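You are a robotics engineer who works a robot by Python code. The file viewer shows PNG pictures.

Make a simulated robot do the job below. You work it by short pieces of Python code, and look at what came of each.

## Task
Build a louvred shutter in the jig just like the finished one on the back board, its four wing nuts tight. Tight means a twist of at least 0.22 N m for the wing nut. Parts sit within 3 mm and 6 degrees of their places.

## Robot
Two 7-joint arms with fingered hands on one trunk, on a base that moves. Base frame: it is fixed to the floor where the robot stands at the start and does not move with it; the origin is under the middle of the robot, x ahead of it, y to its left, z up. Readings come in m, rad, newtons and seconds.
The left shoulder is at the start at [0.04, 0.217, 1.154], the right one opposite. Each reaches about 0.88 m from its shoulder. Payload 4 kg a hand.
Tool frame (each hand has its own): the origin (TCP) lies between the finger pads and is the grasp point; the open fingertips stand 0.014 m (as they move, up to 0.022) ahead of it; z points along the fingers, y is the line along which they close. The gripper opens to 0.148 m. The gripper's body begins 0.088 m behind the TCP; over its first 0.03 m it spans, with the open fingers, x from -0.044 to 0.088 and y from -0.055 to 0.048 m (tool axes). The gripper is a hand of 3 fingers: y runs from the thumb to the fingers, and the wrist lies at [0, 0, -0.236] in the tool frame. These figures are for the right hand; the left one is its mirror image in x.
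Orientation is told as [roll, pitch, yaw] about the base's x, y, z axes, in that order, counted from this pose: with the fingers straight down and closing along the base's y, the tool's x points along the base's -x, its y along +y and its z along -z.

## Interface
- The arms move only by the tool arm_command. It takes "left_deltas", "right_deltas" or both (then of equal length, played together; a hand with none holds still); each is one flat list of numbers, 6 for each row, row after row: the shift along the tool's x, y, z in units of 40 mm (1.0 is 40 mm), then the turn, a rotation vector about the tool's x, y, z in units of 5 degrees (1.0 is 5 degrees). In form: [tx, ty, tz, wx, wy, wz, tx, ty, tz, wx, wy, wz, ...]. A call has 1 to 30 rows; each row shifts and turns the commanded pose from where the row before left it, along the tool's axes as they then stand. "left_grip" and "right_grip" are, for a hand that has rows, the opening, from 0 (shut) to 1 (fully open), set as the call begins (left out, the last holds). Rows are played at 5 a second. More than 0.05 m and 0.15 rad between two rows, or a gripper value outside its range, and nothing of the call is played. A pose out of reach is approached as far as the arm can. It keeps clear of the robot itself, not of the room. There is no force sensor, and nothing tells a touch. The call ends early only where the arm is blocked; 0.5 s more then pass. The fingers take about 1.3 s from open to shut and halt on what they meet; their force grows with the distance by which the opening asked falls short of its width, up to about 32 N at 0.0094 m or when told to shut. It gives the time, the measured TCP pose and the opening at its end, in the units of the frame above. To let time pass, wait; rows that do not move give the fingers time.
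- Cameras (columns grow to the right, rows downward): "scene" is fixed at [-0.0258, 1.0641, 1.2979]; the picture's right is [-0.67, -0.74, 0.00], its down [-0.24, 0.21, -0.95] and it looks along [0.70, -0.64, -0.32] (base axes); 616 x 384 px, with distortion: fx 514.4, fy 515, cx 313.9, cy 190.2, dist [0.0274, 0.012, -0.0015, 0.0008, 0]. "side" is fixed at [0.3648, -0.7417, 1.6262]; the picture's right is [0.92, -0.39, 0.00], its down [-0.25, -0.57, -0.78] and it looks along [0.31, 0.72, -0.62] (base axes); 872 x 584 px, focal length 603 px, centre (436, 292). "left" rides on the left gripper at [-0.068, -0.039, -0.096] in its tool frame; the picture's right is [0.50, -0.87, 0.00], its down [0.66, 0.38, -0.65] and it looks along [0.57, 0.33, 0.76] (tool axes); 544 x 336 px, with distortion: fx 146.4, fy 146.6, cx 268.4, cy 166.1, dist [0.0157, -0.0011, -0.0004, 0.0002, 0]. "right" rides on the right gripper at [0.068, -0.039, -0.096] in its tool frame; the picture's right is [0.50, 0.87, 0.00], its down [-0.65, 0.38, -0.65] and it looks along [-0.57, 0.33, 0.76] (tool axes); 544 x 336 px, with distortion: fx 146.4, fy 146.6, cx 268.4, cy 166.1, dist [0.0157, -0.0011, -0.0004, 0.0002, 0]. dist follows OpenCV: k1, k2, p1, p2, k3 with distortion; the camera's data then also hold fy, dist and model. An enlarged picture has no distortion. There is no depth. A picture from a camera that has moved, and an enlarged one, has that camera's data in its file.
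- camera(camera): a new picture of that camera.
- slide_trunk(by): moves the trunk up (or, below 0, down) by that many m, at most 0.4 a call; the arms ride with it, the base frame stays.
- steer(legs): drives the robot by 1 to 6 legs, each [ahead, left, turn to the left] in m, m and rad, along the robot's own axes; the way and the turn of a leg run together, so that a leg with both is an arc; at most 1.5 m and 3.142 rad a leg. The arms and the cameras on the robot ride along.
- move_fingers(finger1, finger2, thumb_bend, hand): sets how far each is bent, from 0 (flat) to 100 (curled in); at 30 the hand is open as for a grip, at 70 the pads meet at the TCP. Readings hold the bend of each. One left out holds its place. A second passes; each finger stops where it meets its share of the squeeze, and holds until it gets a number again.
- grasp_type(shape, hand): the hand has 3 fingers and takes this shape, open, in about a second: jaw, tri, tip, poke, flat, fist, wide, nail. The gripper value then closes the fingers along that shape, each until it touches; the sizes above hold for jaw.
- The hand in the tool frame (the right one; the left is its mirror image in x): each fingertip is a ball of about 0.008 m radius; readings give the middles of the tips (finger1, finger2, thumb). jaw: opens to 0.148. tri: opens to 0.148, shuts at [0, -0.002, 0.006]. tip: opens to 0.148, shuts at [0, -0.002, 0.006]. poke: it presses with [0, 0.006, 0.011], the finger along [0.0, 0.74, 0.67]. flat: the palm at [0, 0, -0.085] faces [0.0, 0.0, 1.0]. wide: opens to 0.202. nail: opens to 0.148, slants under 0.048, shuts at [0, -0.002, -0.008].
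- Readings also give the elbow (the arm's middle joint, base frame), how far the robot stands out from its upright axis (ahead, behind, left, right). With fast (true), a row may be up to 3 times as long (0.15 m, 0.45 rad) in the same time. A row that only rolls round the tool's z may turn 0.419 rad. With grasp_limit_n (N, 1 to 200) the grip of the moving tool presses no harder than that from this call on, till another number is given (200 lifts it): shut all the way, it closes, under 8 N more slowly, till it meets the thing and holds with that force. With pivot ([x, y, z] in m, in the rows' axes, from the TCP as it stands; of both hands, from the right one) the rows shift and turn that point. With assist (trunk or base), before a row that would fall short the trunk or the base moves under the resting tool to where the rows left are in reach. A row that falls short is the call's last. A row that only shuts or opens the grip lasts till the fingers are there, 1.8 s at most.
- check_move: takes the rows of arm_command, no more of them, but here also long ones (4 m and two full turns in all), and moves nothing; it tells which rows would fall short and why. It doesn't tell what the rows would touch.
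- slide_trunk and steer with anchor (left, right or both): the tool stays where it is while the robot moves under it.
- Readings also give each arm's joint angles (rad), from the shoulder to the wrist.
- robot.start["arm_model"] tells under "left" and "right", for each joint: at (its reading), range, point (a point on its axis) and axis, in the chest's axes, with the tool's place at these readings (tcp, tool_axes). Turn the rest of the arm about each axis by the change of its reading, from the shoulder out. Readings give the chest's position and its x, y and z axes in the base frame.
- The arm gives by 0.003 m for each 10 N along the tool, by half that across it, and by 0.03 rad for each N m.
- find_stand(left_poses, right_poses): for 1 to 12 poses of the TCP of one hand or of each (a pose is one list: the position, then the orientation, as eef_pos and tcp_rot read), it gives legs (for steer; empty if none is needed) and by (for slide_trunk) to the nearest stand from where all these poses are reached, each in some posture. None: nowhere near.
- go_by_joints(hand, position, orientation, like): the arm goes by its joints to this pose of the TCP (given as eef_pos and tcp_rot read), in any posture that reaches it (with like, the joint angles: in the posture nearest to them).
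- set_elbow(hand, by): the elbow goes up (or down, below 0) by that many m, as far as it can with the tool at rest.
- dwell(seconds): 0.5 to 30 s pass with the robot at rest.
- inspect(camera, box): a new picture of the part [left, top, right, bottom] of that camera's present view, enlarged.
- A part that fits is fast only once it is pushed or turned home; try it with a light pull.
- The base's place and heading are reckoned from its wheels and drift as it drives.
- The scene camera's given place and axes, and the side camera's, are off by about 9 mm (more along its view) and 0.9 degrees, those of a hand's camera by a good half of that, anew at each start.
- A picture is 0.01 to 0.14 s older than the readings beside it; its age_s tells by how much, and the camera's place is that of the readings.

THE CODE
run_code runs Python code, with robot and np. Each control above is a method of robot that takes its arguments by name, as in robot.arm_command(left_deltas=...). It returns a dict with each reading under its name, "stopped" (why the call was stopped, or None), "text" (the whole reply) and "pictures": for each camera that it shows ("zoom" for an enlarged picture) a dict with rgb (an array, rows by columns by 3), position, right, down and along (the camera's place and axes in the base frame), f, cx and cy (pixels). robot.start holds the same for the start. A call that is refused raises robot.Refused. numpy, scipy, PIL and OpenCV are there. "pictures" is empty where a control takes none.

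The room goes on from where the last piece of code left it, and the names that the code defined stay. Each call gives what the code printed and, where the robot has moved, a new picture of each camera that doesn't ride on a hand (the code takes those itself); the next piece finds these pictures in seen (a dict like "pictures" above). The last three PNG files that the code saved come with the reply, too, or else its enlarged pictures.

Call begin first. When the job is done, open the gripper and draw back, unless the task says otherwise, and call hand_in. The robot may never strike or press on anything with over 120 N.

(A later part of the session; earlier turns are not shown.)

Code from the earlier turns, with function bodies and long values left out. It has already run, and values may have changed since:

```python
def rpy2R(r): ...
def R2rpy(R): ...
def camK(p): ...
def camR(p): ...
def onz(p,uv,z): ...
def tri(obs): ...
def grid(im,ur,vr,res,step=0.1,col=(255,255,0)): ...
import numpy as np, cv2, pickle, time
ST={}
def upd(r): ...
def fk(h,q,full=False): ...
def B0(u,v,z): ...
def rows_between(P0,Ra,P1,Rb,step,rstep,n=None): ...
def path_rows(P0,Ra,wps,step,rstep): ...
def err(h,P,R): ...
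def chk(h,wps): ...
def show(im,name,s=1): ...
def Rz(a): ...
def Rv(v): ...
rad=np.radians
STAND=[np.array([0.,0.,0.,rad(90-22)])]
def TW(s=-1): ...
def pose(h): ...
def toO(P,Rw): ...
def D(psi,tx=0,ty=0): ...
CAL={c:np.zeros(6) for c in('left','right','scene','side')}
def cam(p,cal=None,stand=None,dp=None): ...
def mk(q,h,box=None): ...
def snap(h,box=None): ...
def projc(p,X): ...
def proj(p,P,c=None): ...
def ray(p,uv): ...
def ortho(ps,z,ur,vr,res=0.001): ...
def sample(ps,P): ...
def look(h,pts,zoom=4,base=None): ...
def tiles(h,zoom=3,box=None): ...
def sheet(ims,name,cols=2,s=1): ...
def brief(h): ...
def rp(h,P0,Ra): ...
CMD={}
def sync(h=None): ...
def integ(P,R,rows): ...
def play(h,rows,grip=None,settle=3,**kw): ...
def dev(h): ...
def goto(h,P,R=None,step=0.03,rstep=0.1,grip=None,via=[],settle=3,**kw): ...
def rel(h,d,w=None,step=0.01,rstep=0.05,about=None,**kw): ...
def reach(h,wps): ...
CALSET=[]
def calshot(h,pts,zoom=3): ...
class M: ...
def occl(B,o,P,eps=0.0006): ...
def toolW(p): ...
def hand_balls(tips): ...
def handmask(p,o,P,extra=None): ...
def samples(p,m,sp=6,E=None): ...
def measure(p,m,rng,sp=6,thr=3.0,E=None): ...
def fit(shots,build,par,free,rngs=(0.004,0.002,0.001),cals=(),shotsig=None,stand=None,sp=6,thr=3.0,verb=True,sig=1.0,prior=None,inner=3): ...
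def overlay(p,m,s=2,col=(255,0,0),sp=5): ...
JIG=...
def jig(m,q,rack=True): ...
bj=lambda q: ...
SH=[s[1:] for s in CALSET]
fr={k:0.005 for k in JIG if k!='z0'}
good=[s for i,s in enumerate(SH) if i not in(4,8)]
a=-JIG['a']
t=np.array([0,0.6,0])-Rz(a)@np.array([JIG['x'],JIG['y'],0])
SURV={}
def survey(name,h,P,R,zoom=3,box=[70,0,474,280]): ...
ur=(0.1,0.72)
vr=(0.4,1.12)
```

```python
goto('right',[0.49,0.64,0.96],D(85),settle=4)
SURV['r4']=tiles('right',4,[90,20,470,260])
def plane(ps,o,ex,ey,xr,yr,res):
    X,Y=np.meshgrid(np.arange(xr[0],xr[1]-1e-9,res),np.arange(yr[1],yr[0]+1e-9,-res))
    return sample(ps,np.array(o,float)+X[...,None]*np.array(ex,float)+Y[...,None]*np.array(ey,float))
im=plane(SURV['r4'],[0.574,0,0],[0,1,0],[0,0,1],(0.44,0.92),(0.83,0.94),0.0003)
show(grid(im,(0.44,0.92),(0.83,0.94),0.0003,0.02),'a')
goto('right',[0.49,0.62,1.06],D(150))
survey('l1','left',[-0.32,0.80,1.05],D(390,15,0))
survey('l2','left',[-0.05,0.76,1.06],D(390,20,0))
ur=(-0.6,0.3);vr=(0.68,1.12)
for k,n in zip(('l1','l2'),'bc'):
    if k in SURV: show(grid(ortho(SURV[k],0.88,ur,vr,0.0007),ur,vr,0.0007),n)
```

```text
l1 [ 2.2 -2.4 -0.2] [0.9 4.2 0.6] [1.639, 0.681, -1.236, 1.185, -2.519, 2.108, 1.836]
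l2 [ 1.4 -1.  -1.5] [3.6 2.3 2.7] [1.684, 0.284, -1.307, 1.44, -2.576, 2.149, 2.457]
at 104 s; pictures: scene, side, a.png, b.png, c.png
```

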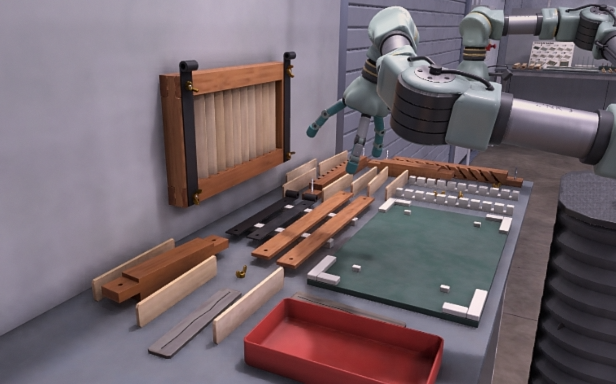

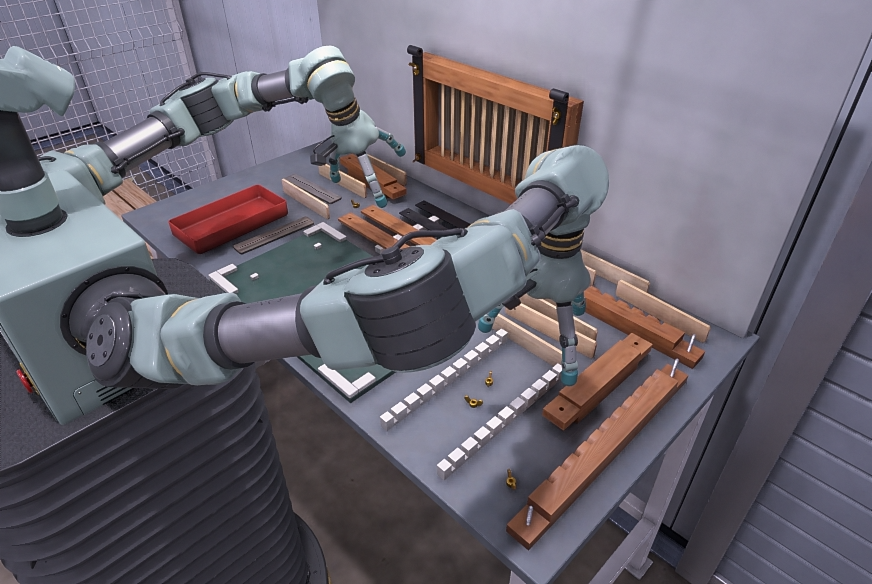

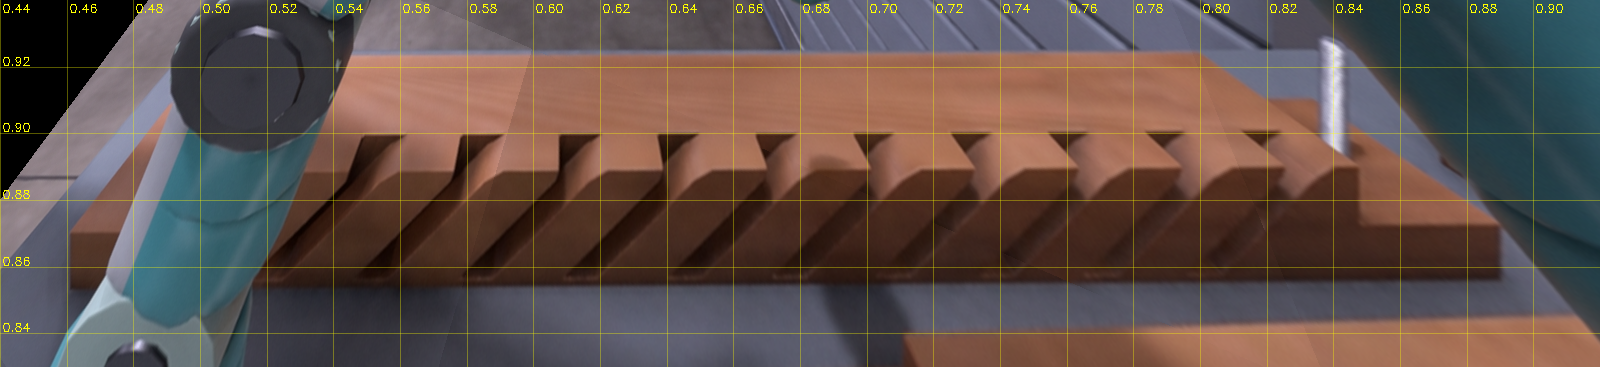

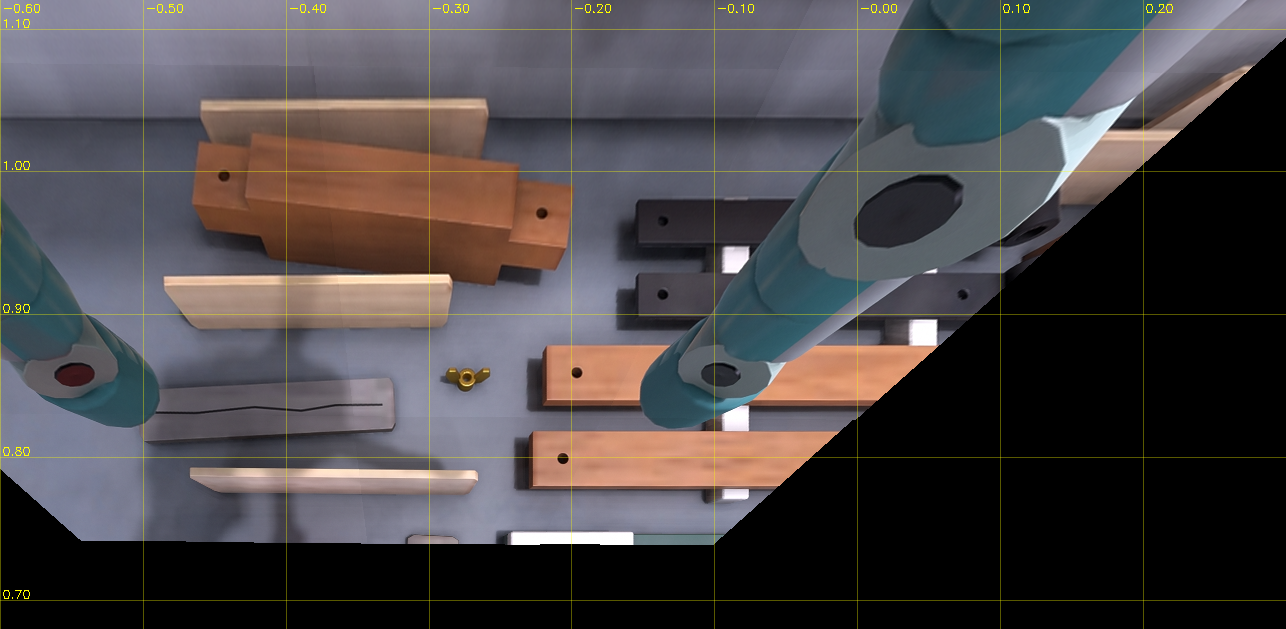

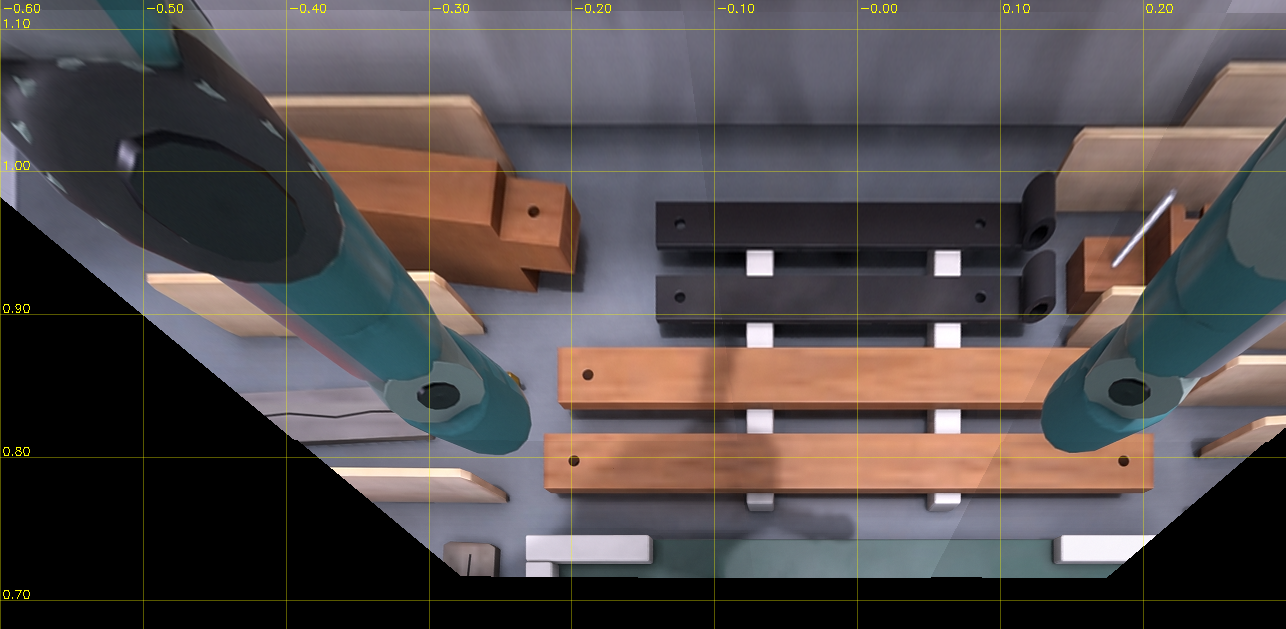

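```python
P,R=[-0.03,0.78,1.10],D(390,35,0)
print(reach('left',[(P,R)]))
goto('left',P,R,settle=4)
SURV['m']=tiles('left',3,[100,60,440,300])
im=plane(SURV['m'],[0,1.02,0],[1,0,0],[0,0,1],(-0.28,0.28),(0.88,1.28),0.0005)
show(grid(im,(-0.28,0.28),(0.88,1.28),0.0005,0.05),'a')
b=snap('left');show(b,'b',2)
```

```text
(True, 'every row is in reach')
at 106 s; pictures: scene, side, a.png, b.png
```

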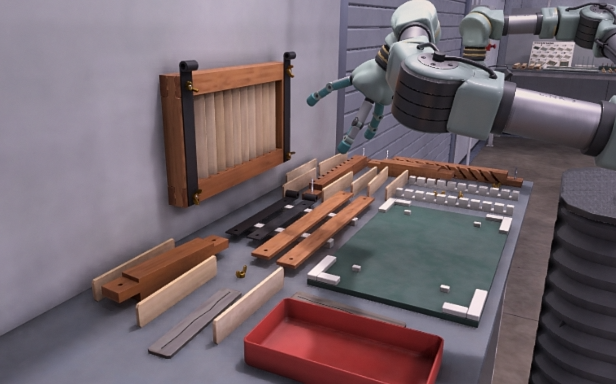

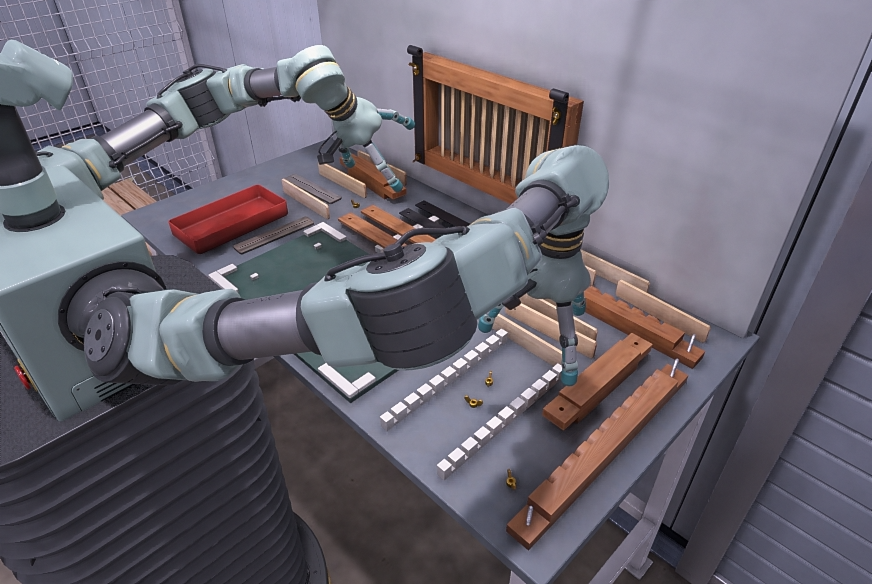

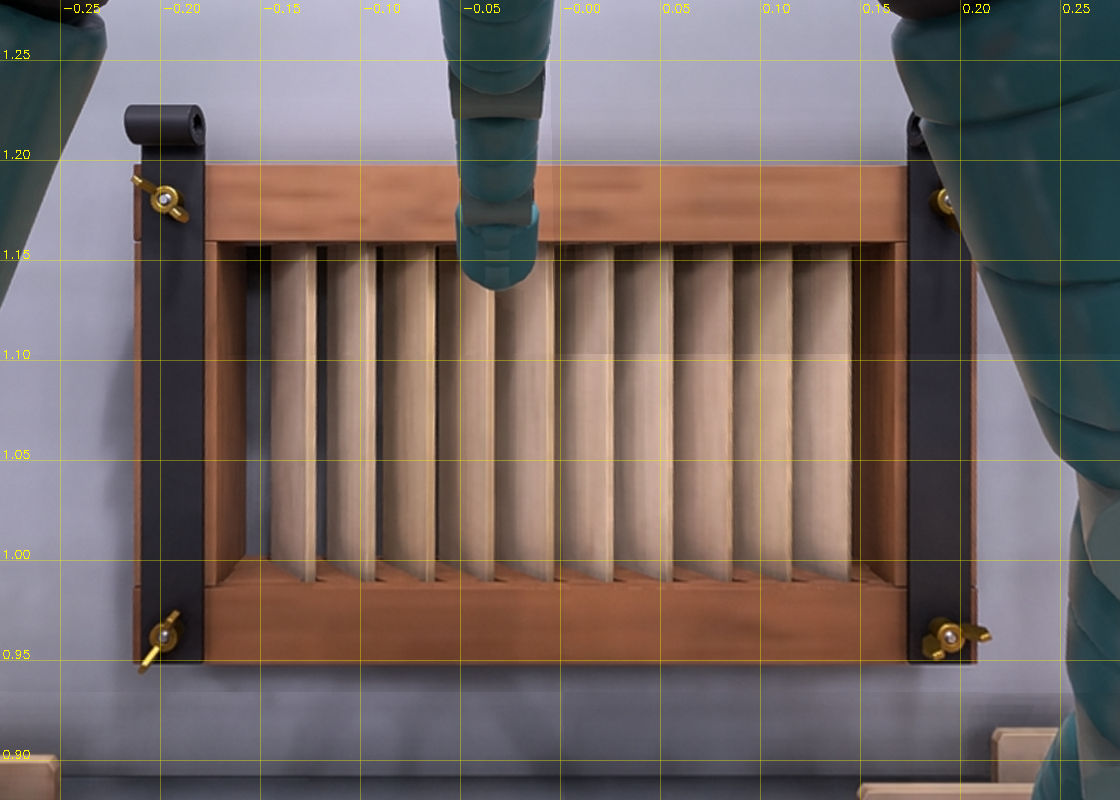

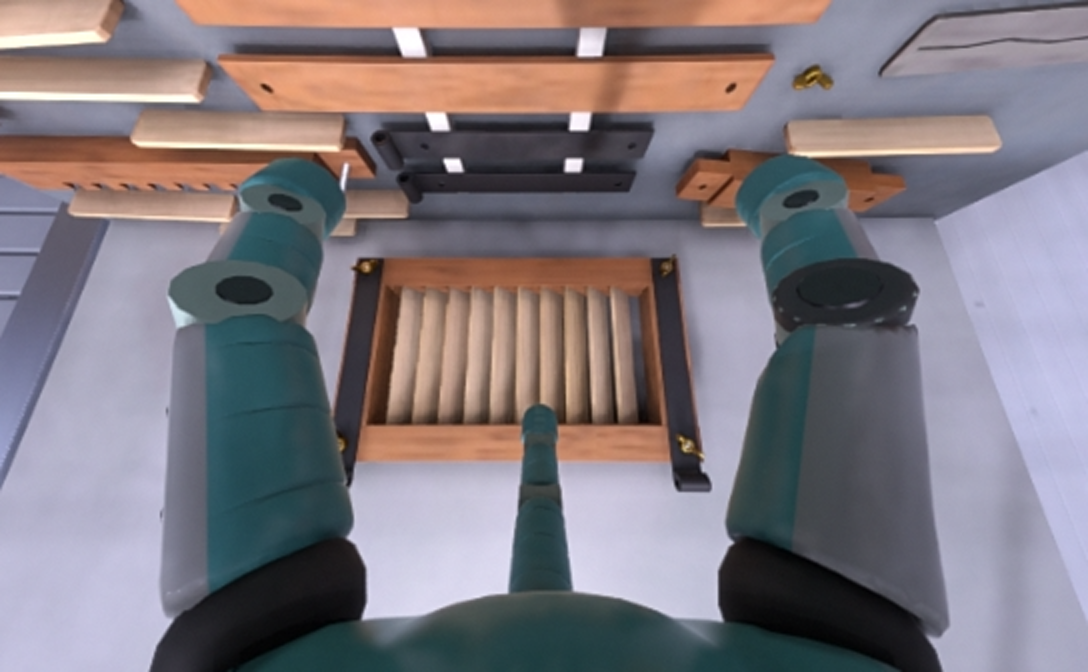

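```python
goto('left',[-0.15,0.66,1.08],D(330))
lib6=r'''
DIM=dict(z0=0.850,sL=0.22,sW=0.02,sH=0.04,tH=0.02,sB=0.18,bx=0.2,bz=0.072,br=0.003,sd=0.011,
         rL=0.13,rW=0.02,rB=0.09,rH=0.048,rt0=0.02,rt1=0.04,ry=0.11,hr=0.004,
         cL=0.22,cW=0.02,cH=0.008,cx_=0.2,chr=0.004,
         pL0=0.13,pL1=0.15,pW=0.016,pH=0.003,ph=0.11,phr=0.004,
         lL=0.1,lT=0.003,lH=0.042)
def PR(q,n):
    return np.array([q[n+'x'],q[n+'y'],q.get(n+'z',q['z0'])]),Rz(q[n+'a'])@Rv([q.get(n+'rx',0),q.get(n+'ry',0),0])
def stile(m,q,t,R,side,bolts=True):
    m.at(t,R);W=q['sW']
    m.box([-q['sL'],-W,0],[q['sL'],W,q['tH']],'b')
    m.box([-q['sB'],-side*W,0],[q['sB'],side*(W-q['sd']),q['sH']],'t',skip=('y+' if side>0 else 'y-',))
    m.box([-q['sB'],-W,0],[q['sB'],W,q['sH']-.0003],'')
    for s in(-1,1):
        k='x-' if s>0 else 'x+'
        m.box([s*q['sB'],-W,0],[s*q['sL'],W,q['tH']],'tv',skip=(k,))
        for sy in(-1,1): m.edge([s*q['sB'],sy*W,q['tH']],[s*q['sB'],sy*W,q['sH']],(s,0,0),(0,sy,0))
        if bolts:
            m.cyl([s*q['bx'],0,q['tH']],[s*q['bx'],0,q['bz']-.001],q['br'])
    m.edge([-q['sB'],side*W,q['sH']],[-0.14,side*W,q['sH']],(0,0,1),(0,side,0))
    return m
def rail(m,q,t,R):
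    m.at(t,R);W=q['rW']   # long axis local x
    m.box([-q['rB'],-W,0],[q['rB'],W,q['rH']],'tb')
    for s in(-1,1):
        m.box([s*q['rB'],-W,q['rt0']],[s*q['rL'],W,q['rt1']],'tvb',skip=('x-' if s>0 else 'x+',))
        m.circ([s*q['ry'],0,q['rt1']],q['hr'],w=2)
    return m
def cap(m,q,t,R):
    m.at(t,R);m.box([-q['cL'],-q['cW'],0],[q['cL'],q['cW'],q['cH']],'tb')
    for s in(-1,1): m.circ([s*q['cx_'],0,q['cH']],q['chr'],w=2)
    return m
def strap(m,q,t,R):
    m.at(t,R);m.box([-q['pL0'],-q['pW'],0],[q['pL1']-.015,q['pW'],q['pH']],'t',skip=('x+',))
    m.box([q['pL1']-.012,-q['pW'],0],[q['pL1']+.012,q['pW'],0.024],'')
    for s in(-1,1): m.circ([s*q['ph'],0,q['pH']],q['phr'],w=2)
    return m
def slat(m,q,t,R):
    m.at(t,R);L,T,H=q['lL'],q['lT'],q['lH'];c=0.004   # long x, thick y, high z
    m.box([-L,-T,0],[L,T,H],'')
    for sy in(-1,1):
        m.edge([-L+c,sy*T,H],[L-c,sy*T,H],(0,0,1),(0,sy,0));m.edge([-L+c,sy*T,0],[L-c,sy*T,0],(0,0,-1),(0,sy,0),w=.4)
        for sx in(-1,1): m.edge([sx*L,sy*T,c],[sx*L,sy*T,H-c],(sx,0,0),(0,sy,0),w=2)
    return m
'''
exec(lib6)
Q=dict(DIM)
def setp(n,x,y,a,z=None):
    Q[n+'x']=x;Q[n+'y']=y;Q[n+'a']=rad(a)
    if z is not None:Q[n+'z']=z
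setp('SB',0.592,0.672,90);setp('SA',0.387,0.945,180)
setp('R1',0.516,0.773,89);setp('R2',-0.335,0.975,-7)
setp('C1',-0.007,0.800,0,0.864);setp('C2',0.003,0.862,0,0.864)
setp('P1',-0.018,0.922,0,0.864);setp('P2',-0.018,0.975,0,0.864)
for n,v in dict(L1=(0.364,0.767,0),L2=(0.372,0.825,3.3),L3=(0.352,0.858,0),L4=(0.268,0.903,-1),L5=(0.25,1.008,0),L6=(0.495,1.015,-3),L7=(0.348,1.05,0),L8=(-0.363,0.788,-.7),L9=(-0.382,0.914,.3),L10=(-0.358,1.027,0)).items(): setp(n,*v)
def scene(q,names=None):
    m=M()
    for n in names or ALL:
        t,R=PR(q,n)
        if n=='SB': stile(m,q,t,R,1)
        elif n=='SA': stile(m,q,t,R,-1)
        else: {'R':rail,'C':cap,'P':strap,'L':slat}[n[0]](m,q,t,R)
    return m
ALL=['SA','SB','R1','R2','C1','C2','P1','P2']+['L%d'%i for i in range(1,11)]
m=scene(Q)
def oview(ps,m,z,ur,vr,res):
    im=ortho(ps,z,ur,vr,res)
    for p in ps:
        s=samples(p,m,4)
        if s is None: continue
        o=cam(p)[0];X=o+(s['P']-o)*((z-o[2])/(s['P'][:,2]-o[2]))[:,None]
        for x in X: cv2.circle(im,(int((x[0]-ur[0])/res*16),int((vr[1]-x[1])/res*16)),9,(255,0,0),-1,cv2.LINE_AA,4)
    return im
show(oview(SURV['r2'],m,0.885,(0.1,0.66),(0.72,1.1),0.0005),'a')
show(oview(SURV['l2'],m,0.88,(-0.5,0.3),(0.72,1.1),0.0006),'b')
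show(oview(SURV['r3'],m,0.885,(0.3,0.66),(0.42,1.1),0.0006),'c')
```

```text
at 109 s; pictures: scene, side, a.png, b.png, c.png
```

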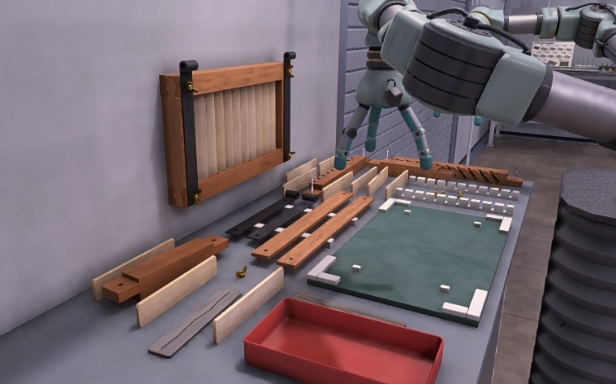

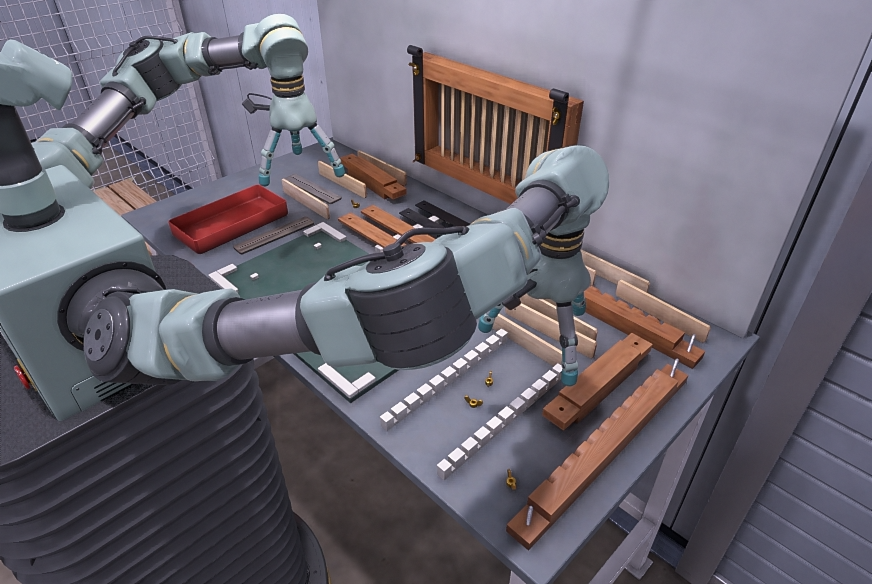

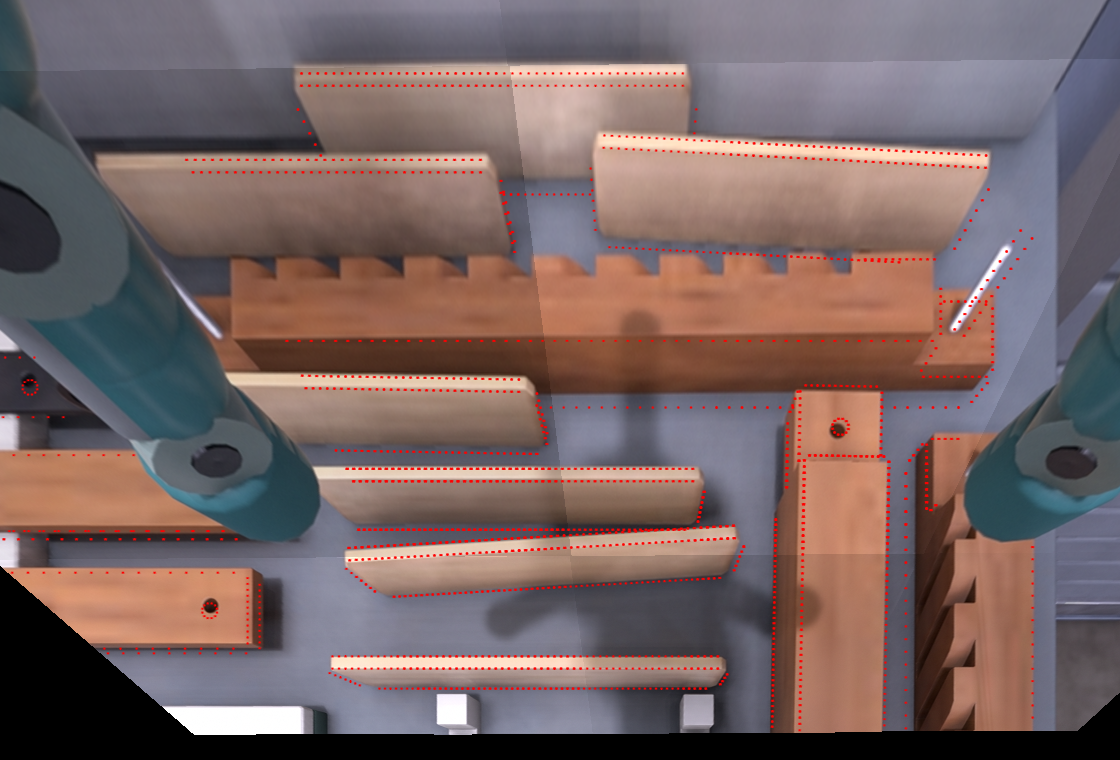

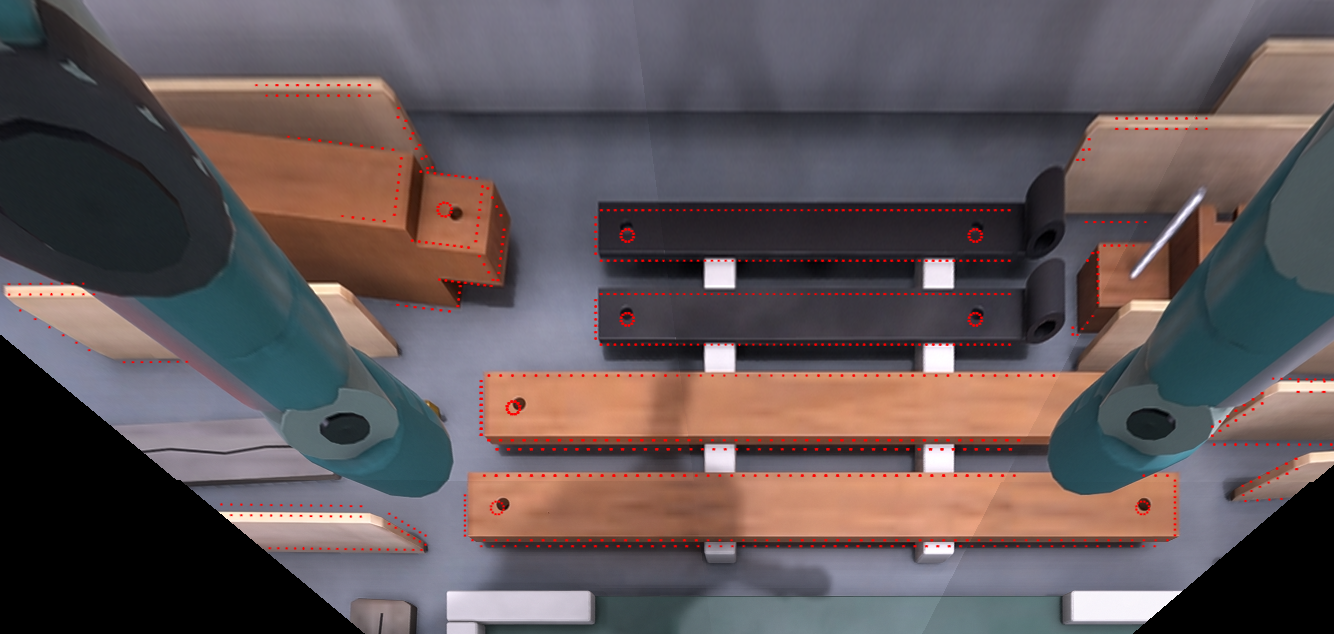

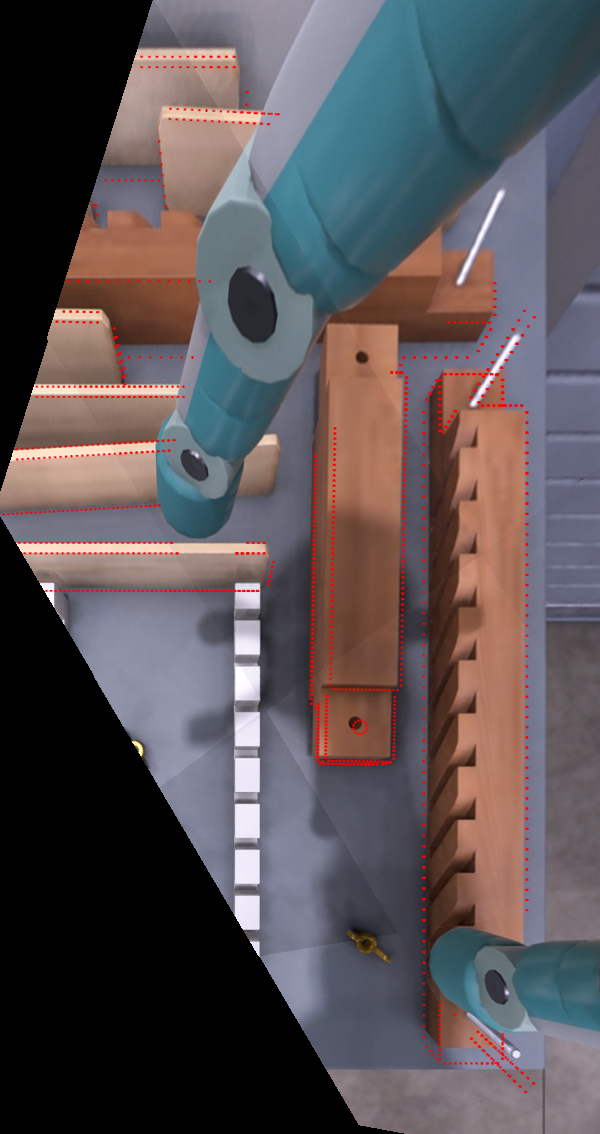

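```python
t=time.time()
SV=[SURV[k] for k in('r1','r2','r3','r4','l1','l2','m')]+SH
Q['R2x']+=0.004;Q['L7y']+=0.003;Q['L5y']+=0.003;Q['bz']=0.066;Q['SBx']+=0.002;Q['SAy']+=0.002
fp={n+k:(0.01 if k!='a' else 0.05) for n in ALL for k in 'xya'}
fz={n+'z':0.005 for n in('C1','C2','P1','P2')}
fit(SV,scene,Q,{**fp,**fz,'z0':0.004,'sH':.004,'lH':.004},rngs=(0.004,0.003),sp=10,thr=3,inner=2,verb=False)
fd={k:0.003 for k in DIM if k not in('bz','pL1')}
fit(SV,scene,Q,{**fp,**fz,**fd},rngs=(0.003,0.002,0.0015),sp=8,thr=2.5,inner=2,verb=False)
print(time.time()-t)
def fullscene(q):
    m=scene(q);return jig(m,JIG)
fit(SV,fullscene,Q,{**fp,**fz,**fd},rngs=(0.0015,0.001),sp=8,thr=2.5,inner=2,shotsig=(0.0005,0.001))
print(time.time()-t)
m=scene(Q)
show(oview(SURV['r2'],m,0.885,(0.1,0.66),(0.72,1.1),0.0005),'a')
show(oview(SURV['l2'],m,0.88,(-0.5,0.3),(0.72,1.1),0.0006),'b')
show(oview(SURV['r4'],m,0.885,(0.45,0.66),(0.42,0.95),0.0005),'c')
```

```text
17.231457233428955
n 20850 med|r| mm 0.12 SAx=0.3878(0.2) SAy=0.9512(0.2) SAa=3.1526(0.7) SBx=0.5949(0.2) SBy=0.6747(0.3) SBa=1.5665(0.5) R1x=0.5154(0.2) R1y=0.7751(0.2) R1a=1.5528(0.6) R2x=-0.3315(0.2) R2y=0.9766(0.3) R2a=-0.1166(1.0) C1x=-0.0050(0.1) C1y=0.8022(0.0) C1a=0.0000(0.2) C2x=0.0049(0.1) C2y=0.8642(0.1) C2a=-0.0001(0.3) P1x=-0.0181(0.1) P1y=0.9242(0.1) P1a=-0.0000(0.6) P2x=-0.0181(0.2) P2y=0.9780(0.2) P2a=-0.0010(1.0) L1x=0.3632(0.1) L1y=0.7676(0.1) L1a=0.0004(0.5) L2x=0.3699(0.1) L2y=0.8259(0.1) L2a=0.0632(0.6) L3x=0.3522(0.1) L3y=0.8611(0.1) L3a=0.0004(0.8) L4x=0.2672(0.2) L4y=0.9065(0.1) L4a=-0.0118(1.6) L5x=0.2477(0.2) L5y=1.0141(0.2) L5a=0.0022(2.7) L6x=0.4939(0.2) L6y=1.0203(0.2) L6a=-0.0505(2.4) L7x=0.3456(0.4) L7y=1.0585(0.3) L7a=0.0080(3.6) L8x=-0.3655(0.2) L8y=0.7891(0.1) L8a=0.0225(1.1) L9x=-0.3840(0.2) L9y=0.9163(0.2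) L9a=0.0081(1.5) L10x=-0.3594(0.3) L10y=1.0346(0.3) L10a=0.0076(3.0) C1z=0.8655(0.1) C2z=0.8655(0.1) P1z=0.8654(2.3) P2z=0.8654(2.3) z0=0.8507(0.1) sL=0.2206(0.2) sW=0.0197(0.1) sH=0.0353(0.1) tH=0.0178(0.2) sB=0.1775(0.2) bx=0.1997(0.2) br=0.0018(0.1) sd=0.0110(3.0) rL=0.1299(0.1) rW=0.0212(0.0) rB=0.0897(0.1) rH=0.0436(0.2) rt0=0.0187(0.3) rt1=0.0358(0.2) ry=0.1102(0.1) hr=0.0038(0.1) cL=0.2199(0.1) cW=0.0199(0.0) cH=0.0072(0.1) cx_=0.1981(0.0) chr=0.0038(0.0) pL0=0.1297(0.3) pW=0.0162(0.1) pH=0.0032(2.3) ph=0.1100(0.1) phr=0.0037(0.1) lL=0.0989(0.1) lT=0.0030(0.0) lH=0.0384(0.1)
27.03592801094055
at 109 s; pictures: a.png, b.png, c.png
```

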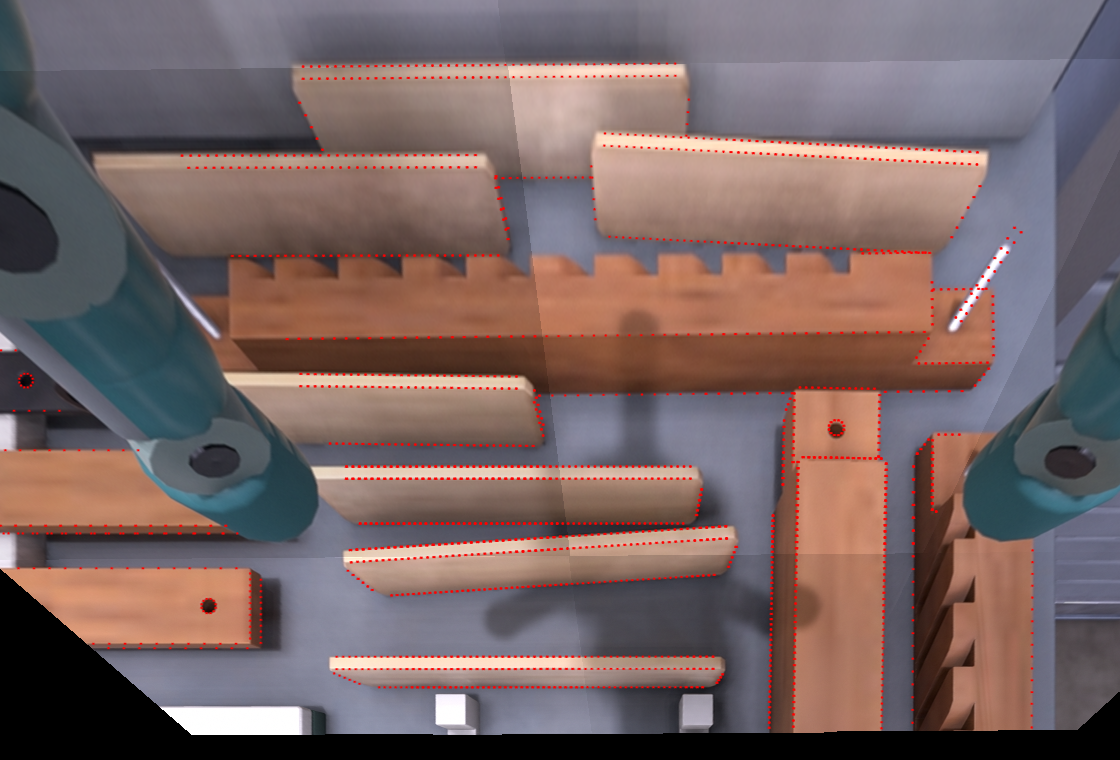

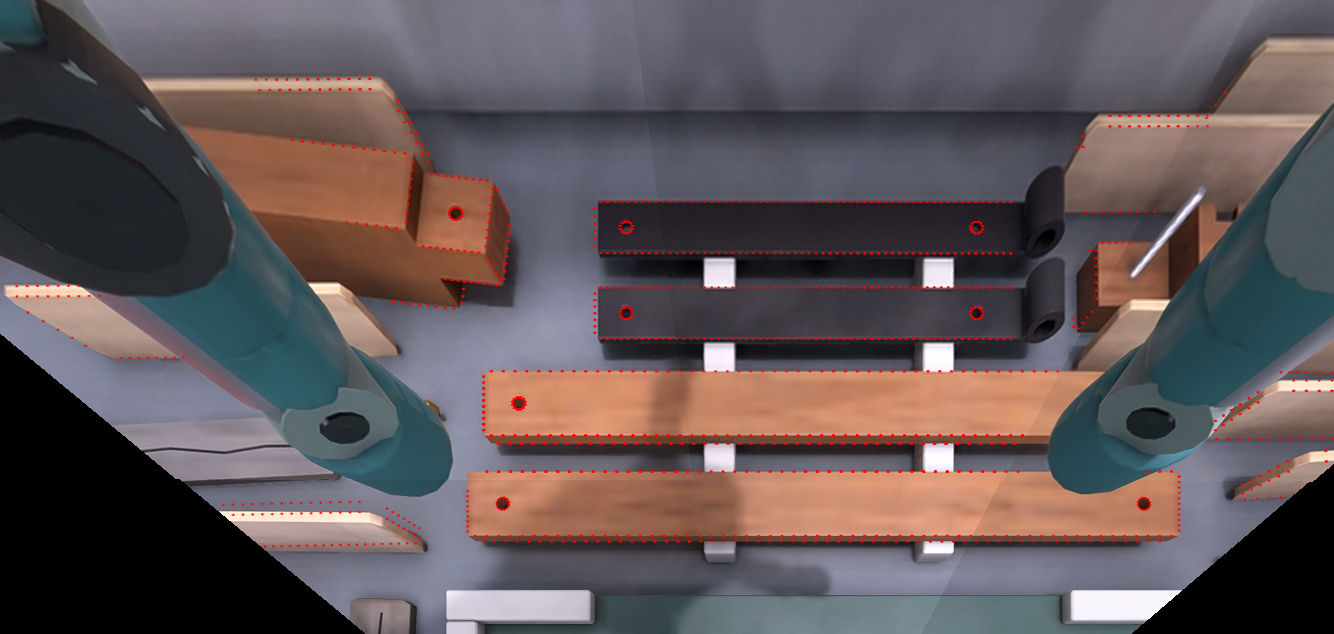

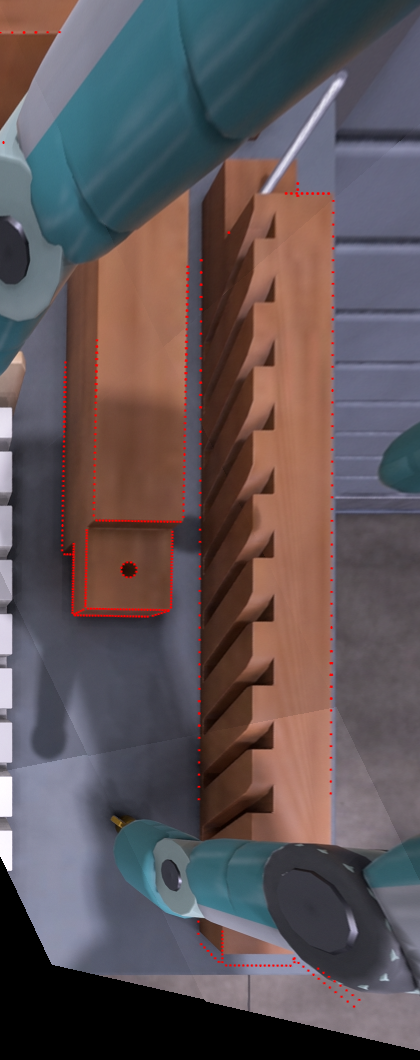

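```python
Q['wy']=1.075
def wall(q):
    m=scene(q);m.E=[];m.at([0,0,0]);m.edge([-0.55,q['wy'],q['z0']],[0,q['wy'],q['z0']]);m.edge([0,q['wy'],q['z0']],[0.6,q['wy'],q['z0']]);return m
for k in('l1','l2','r2'):
    fit([SURV[k]],wall,Q,{'wy':0.02},rngs=(0.008,0.004,0.002),thr=1.5)
goto('left',[-0.12,0.58,1.02],D(300,0,-40),settle=2)
goto('right',[0.16,0.60,1.02],D(180))
HS={}
for g in(1,0.45,0.27,0.04):
    play('right',[[0]*6]*5,grip=g)
    print(g,ST['right_opening'],ST['right_bend'],ST['right_fingertips'])
    HS[g]=look('left',[pose('right')[0]+[0,0,0.07]],2.5)
P,R=pose('right')
sheet([HS[g][0] for g in HS],'a',2,1.4)
```

```text
n 67 med|r| mm 0.07 wy=1.0786(0.2)
n 99 med|r| mm 0.07 wy=1.0789(0.2)
n 29 med|r| mm 0.86 wy=1.0747(0.6)
1 0.1477 [30.0, 30.0, 30.0] [[0.0708, 0.0405, 0.0061], [-0.0717, 0.041, 0.0056], [0.0, -0.0822, 0.0064]]
0.45 0.0666 [52.0, 52.0, 52.0] [[0.0352, 0.0202, 0.0058], [-0.0348, 0.0202, 0.0065], [-0.0011, -0.0406, 0.0055]]
0.27 0.0401 [59.0, 59.0, 59.0] [[0.0241, 0.0138, 0.0056], [-0.0235, 0.0138, 0.006], [0.0004, -0.028, 0.0065]]
0.04 0.0059 [69.0, 69.0, 68.0] [[0.0081, 0.0051, 0.0064], [-0.0088, 0.0055, 0.0061], [0.0003, -0.0108, 0.006]]
at 126 s; pictures: scene, side, a.png
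```

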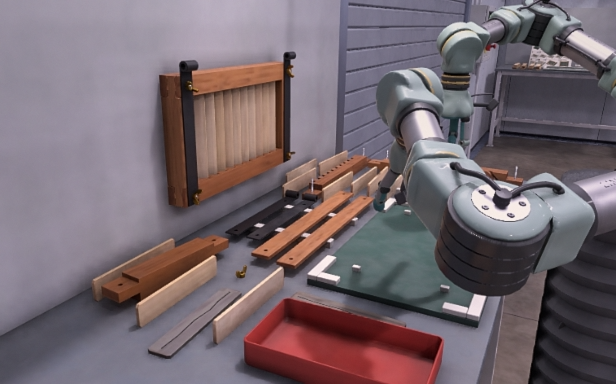

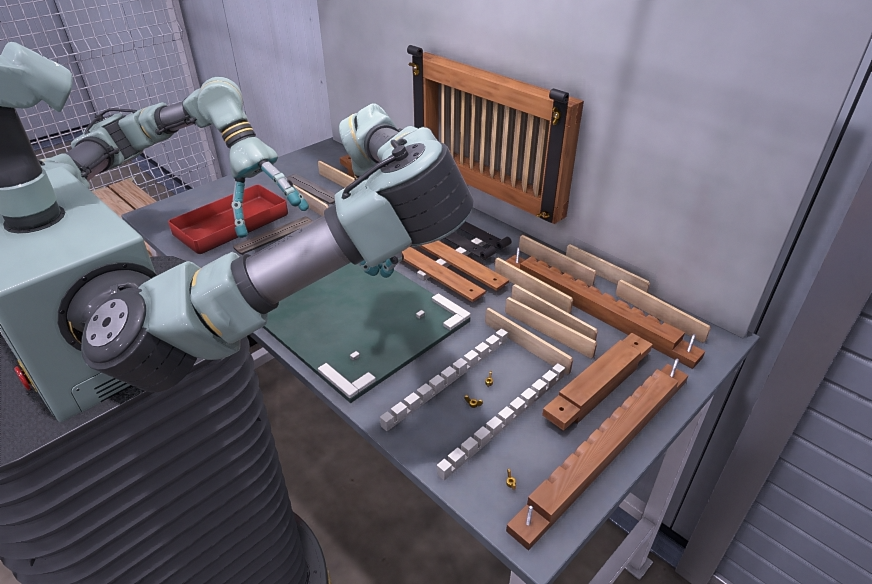

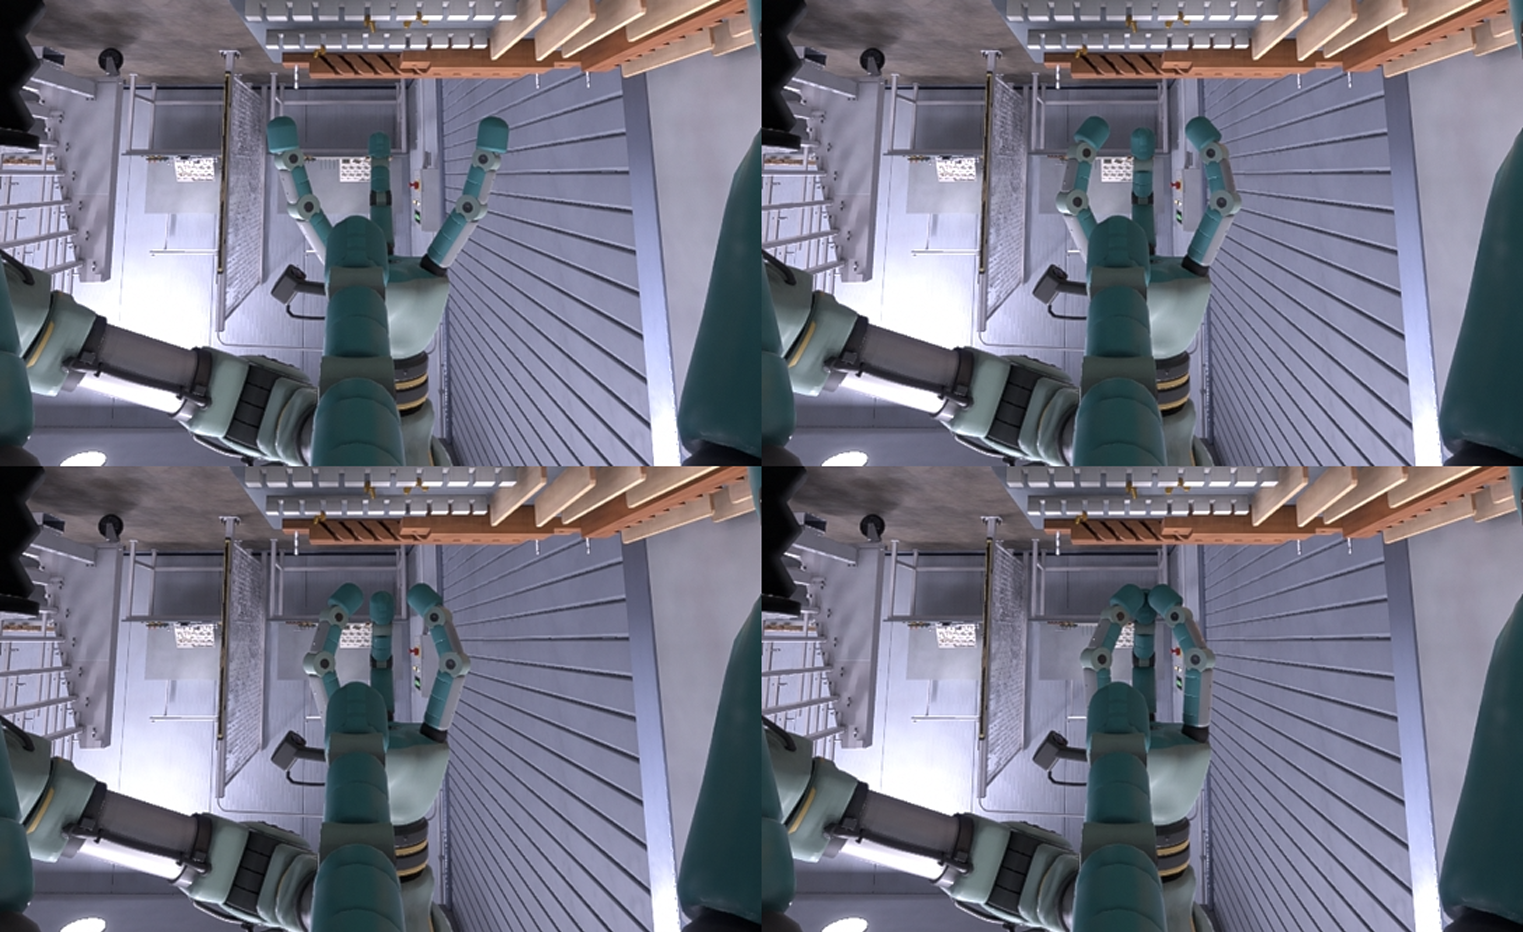

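```python
def onplane(p,uv,o,n):
    c,v=ray(p,uv);return c+v*((np.array(o)-c)@n)/(v@n)
P,R=pose('right')
d=R@np.array([-.866,.5,0]);n=np.cross(d,R[:,2])
px={1:[(435,262),(467,206),(484,160),(495,130)],0.45:[(1196-762,266),(1222-762,201),(1211-762,153),(1198-762,128)],0.27:[(435,731-466),(451,663-466),(437,616-466),(421,596-466)],0.04:[(1196-762,733-466),(1197-762,659-466),(1177-762,616-466),(1160-762,596-466)]}
for g in px:
    out=[]
    for uv in px[g]:
        # joint caps face the camera, about 8 mm off the finger's plane
        nn=n*np.sign(n@(cam(HS[g][0])[0]-P))
        X=onplane(HS[g][0],np.array(uv)/1.4,P+nn*(0.008 if uv in px[g][1:3] else 0),n)-P
        out.append((round(X@d,4),round(X@R[:,2],4)))
    print(g,out)
q=look('left',[P+[0,0,0.02]],6)[0];show(q,'a',2)
q=snap('right');show(q,'b',2)
```

```text
1 [(np.float64(0.0409), np.float64(-0.0853)), (np.float64(0.0678), np.float64(-0.0459)), (np.float64(0.0805), np.float64(-0.0153)), (np.float64(0.0866), np.float64(0.0052))]
0.45 [(np.float64(0.0401), np.float64(-0.0881)), (np.float64(0.063), np.float64(-0.0427)), (np.float64(0.0562), np.float64(-0.0102)), (np.float64(0.044), np.float64(0.0085))]
0.27 [(np.float64(0.0409), np.float64(-0.0872)), (np.float64(0.0567), np.float64(-0.0401)), (np.float64(0.0474), np.float64(-0.0078)), (np.float64(0.0323), np.float64(0.0076))]
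0.04 [(np.float64(0.04), np.float64(-0.0886)), (np.float64(0.0451), np.float64(-0.0376)), (np.float64(0.0306), np.float64(-0.0074)), (np.float64(0.0135), np.float64(0.0084))]
at 126 s; pictures: a.png, b.png
```

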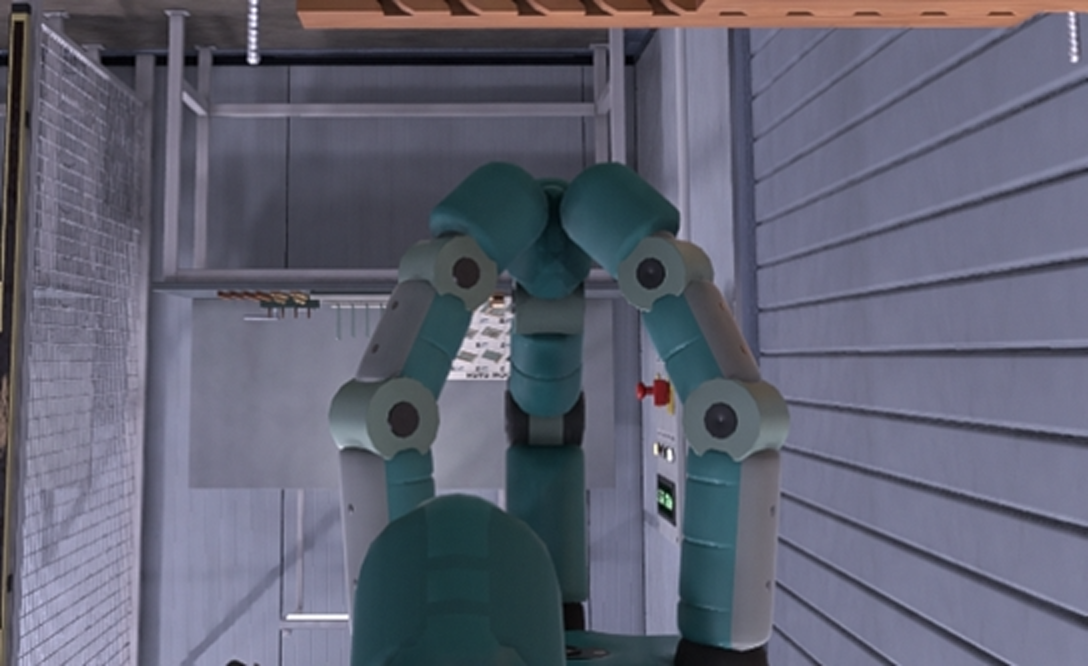

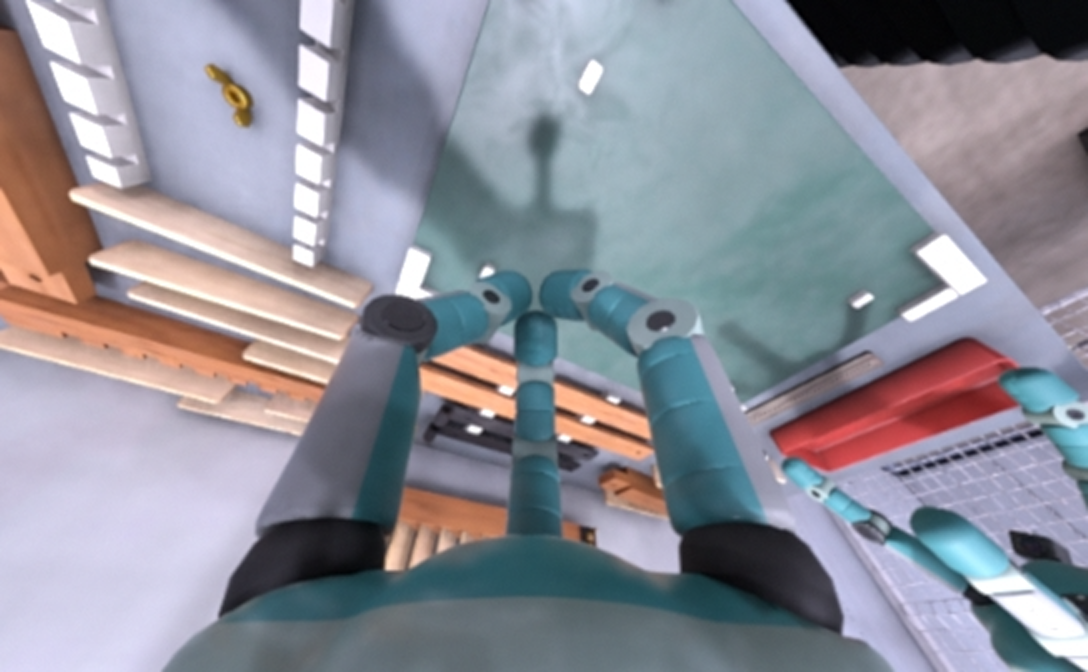

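```python
lib7=r'''
def hand_balls(tips,rb=0.0105):
    out=[];tips=np.array(tips)
    mir=np.sign(tips[0][0]-tips[1][0])
    dirs=[np.array([.866*mir,.5,0]),np.array([-.866*mir,.5,0]),np.array([0,-1.,0])];Z=np.array([0,0,1.])
    rr=[0.0,0.010,0.0277,0.0406,0.082,0.12]
    for tp,d in zip(tips,dirs):
        r=tp@d
        mid=d*np.interp(r,rr,[.035,.0415,.053,.0595,.065,.075])+Z*np.interp(r,rr,[-.039,-.039,-.042,-.044,-.047,-.055])
        dis=d*np.interp(r,rr,[.018,.027,.044,.0525,.078,.105])+Z*(np.interp(r,rr,[-.009,-.009,-.010,-.012,-.016,-.02])+tp[2]-0.006)
        pts=[d*0.037+Z*-0.088,mid,dis,tp]
        for k in range(3):
            for f in np.linspace(0,1,(9,7,5)[k]): out.append(np.r_[pts[k]+(pts[k+1]-pts[k])*f,rb+(0.002,0.0005,-0.001)[k]])
    out.append([0,0,-0.122,0.042])
    return np.array(out)
def slots(m,q,side,w=1):
    # in the stile's frame (m.at set); slot k centre line passes (kx0+k*kp, z=0.018)
    W=q['sW'];ta=np.tan(q['ka']);hw=q['kw']/2/np.cos(q['ka'])
    for k in range(10):
        x=q['kx']+(k-4.5)*q['kp']
        for s,z1 in((-1,0.026),(1,0.024)):
            m.edge([x+s*hw+(0.006-0.018)*ta,side*W,0.006],[x+s*hw+(z1-0.018)*ta,side*W,z1],(0,side,0),w=w)
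        xt=x+q['kt']
        m.edge([xt,side*W,q['sH']],[xt,side*(W-q['sd']),q['sH']],w=w)
        m.edge([xt+.001,side*(W-q['sd']),q['sH']],[xt+.008,side*(W-q['sd']),q['sH']],w=w)
    return m
'''
exec(lib7)
Q.update(kx=0.0,kp=0.032,ka=rad(45),kw=0.0075,kt=0.009,bz=0.061,br=0.0025)
t_,R_=PR(Q,'SB')
im=plane(SURV['r4'],t_+R_@[0,Q['sW'],0],R_[:,0],[0,0,1],(-0.08,0.08),(-0.005,0.05),0.00012)
show(grid(im,(-0.08,0.08),(-0.005,0.05),0.00012,0.01),'a')
im=plane(SURV['r4'],t_+R_@[0,0,Q['sH']],R_[:,0],R_[:,1],(-0.08,0.08),(-0.025,0.03),0.00012)
show(grid(im,(-0.08,0.08),(-0.025,0.03),0.00012,0.01),'b')
```

```text
at 126 s; pictures: a.png, b.png
```

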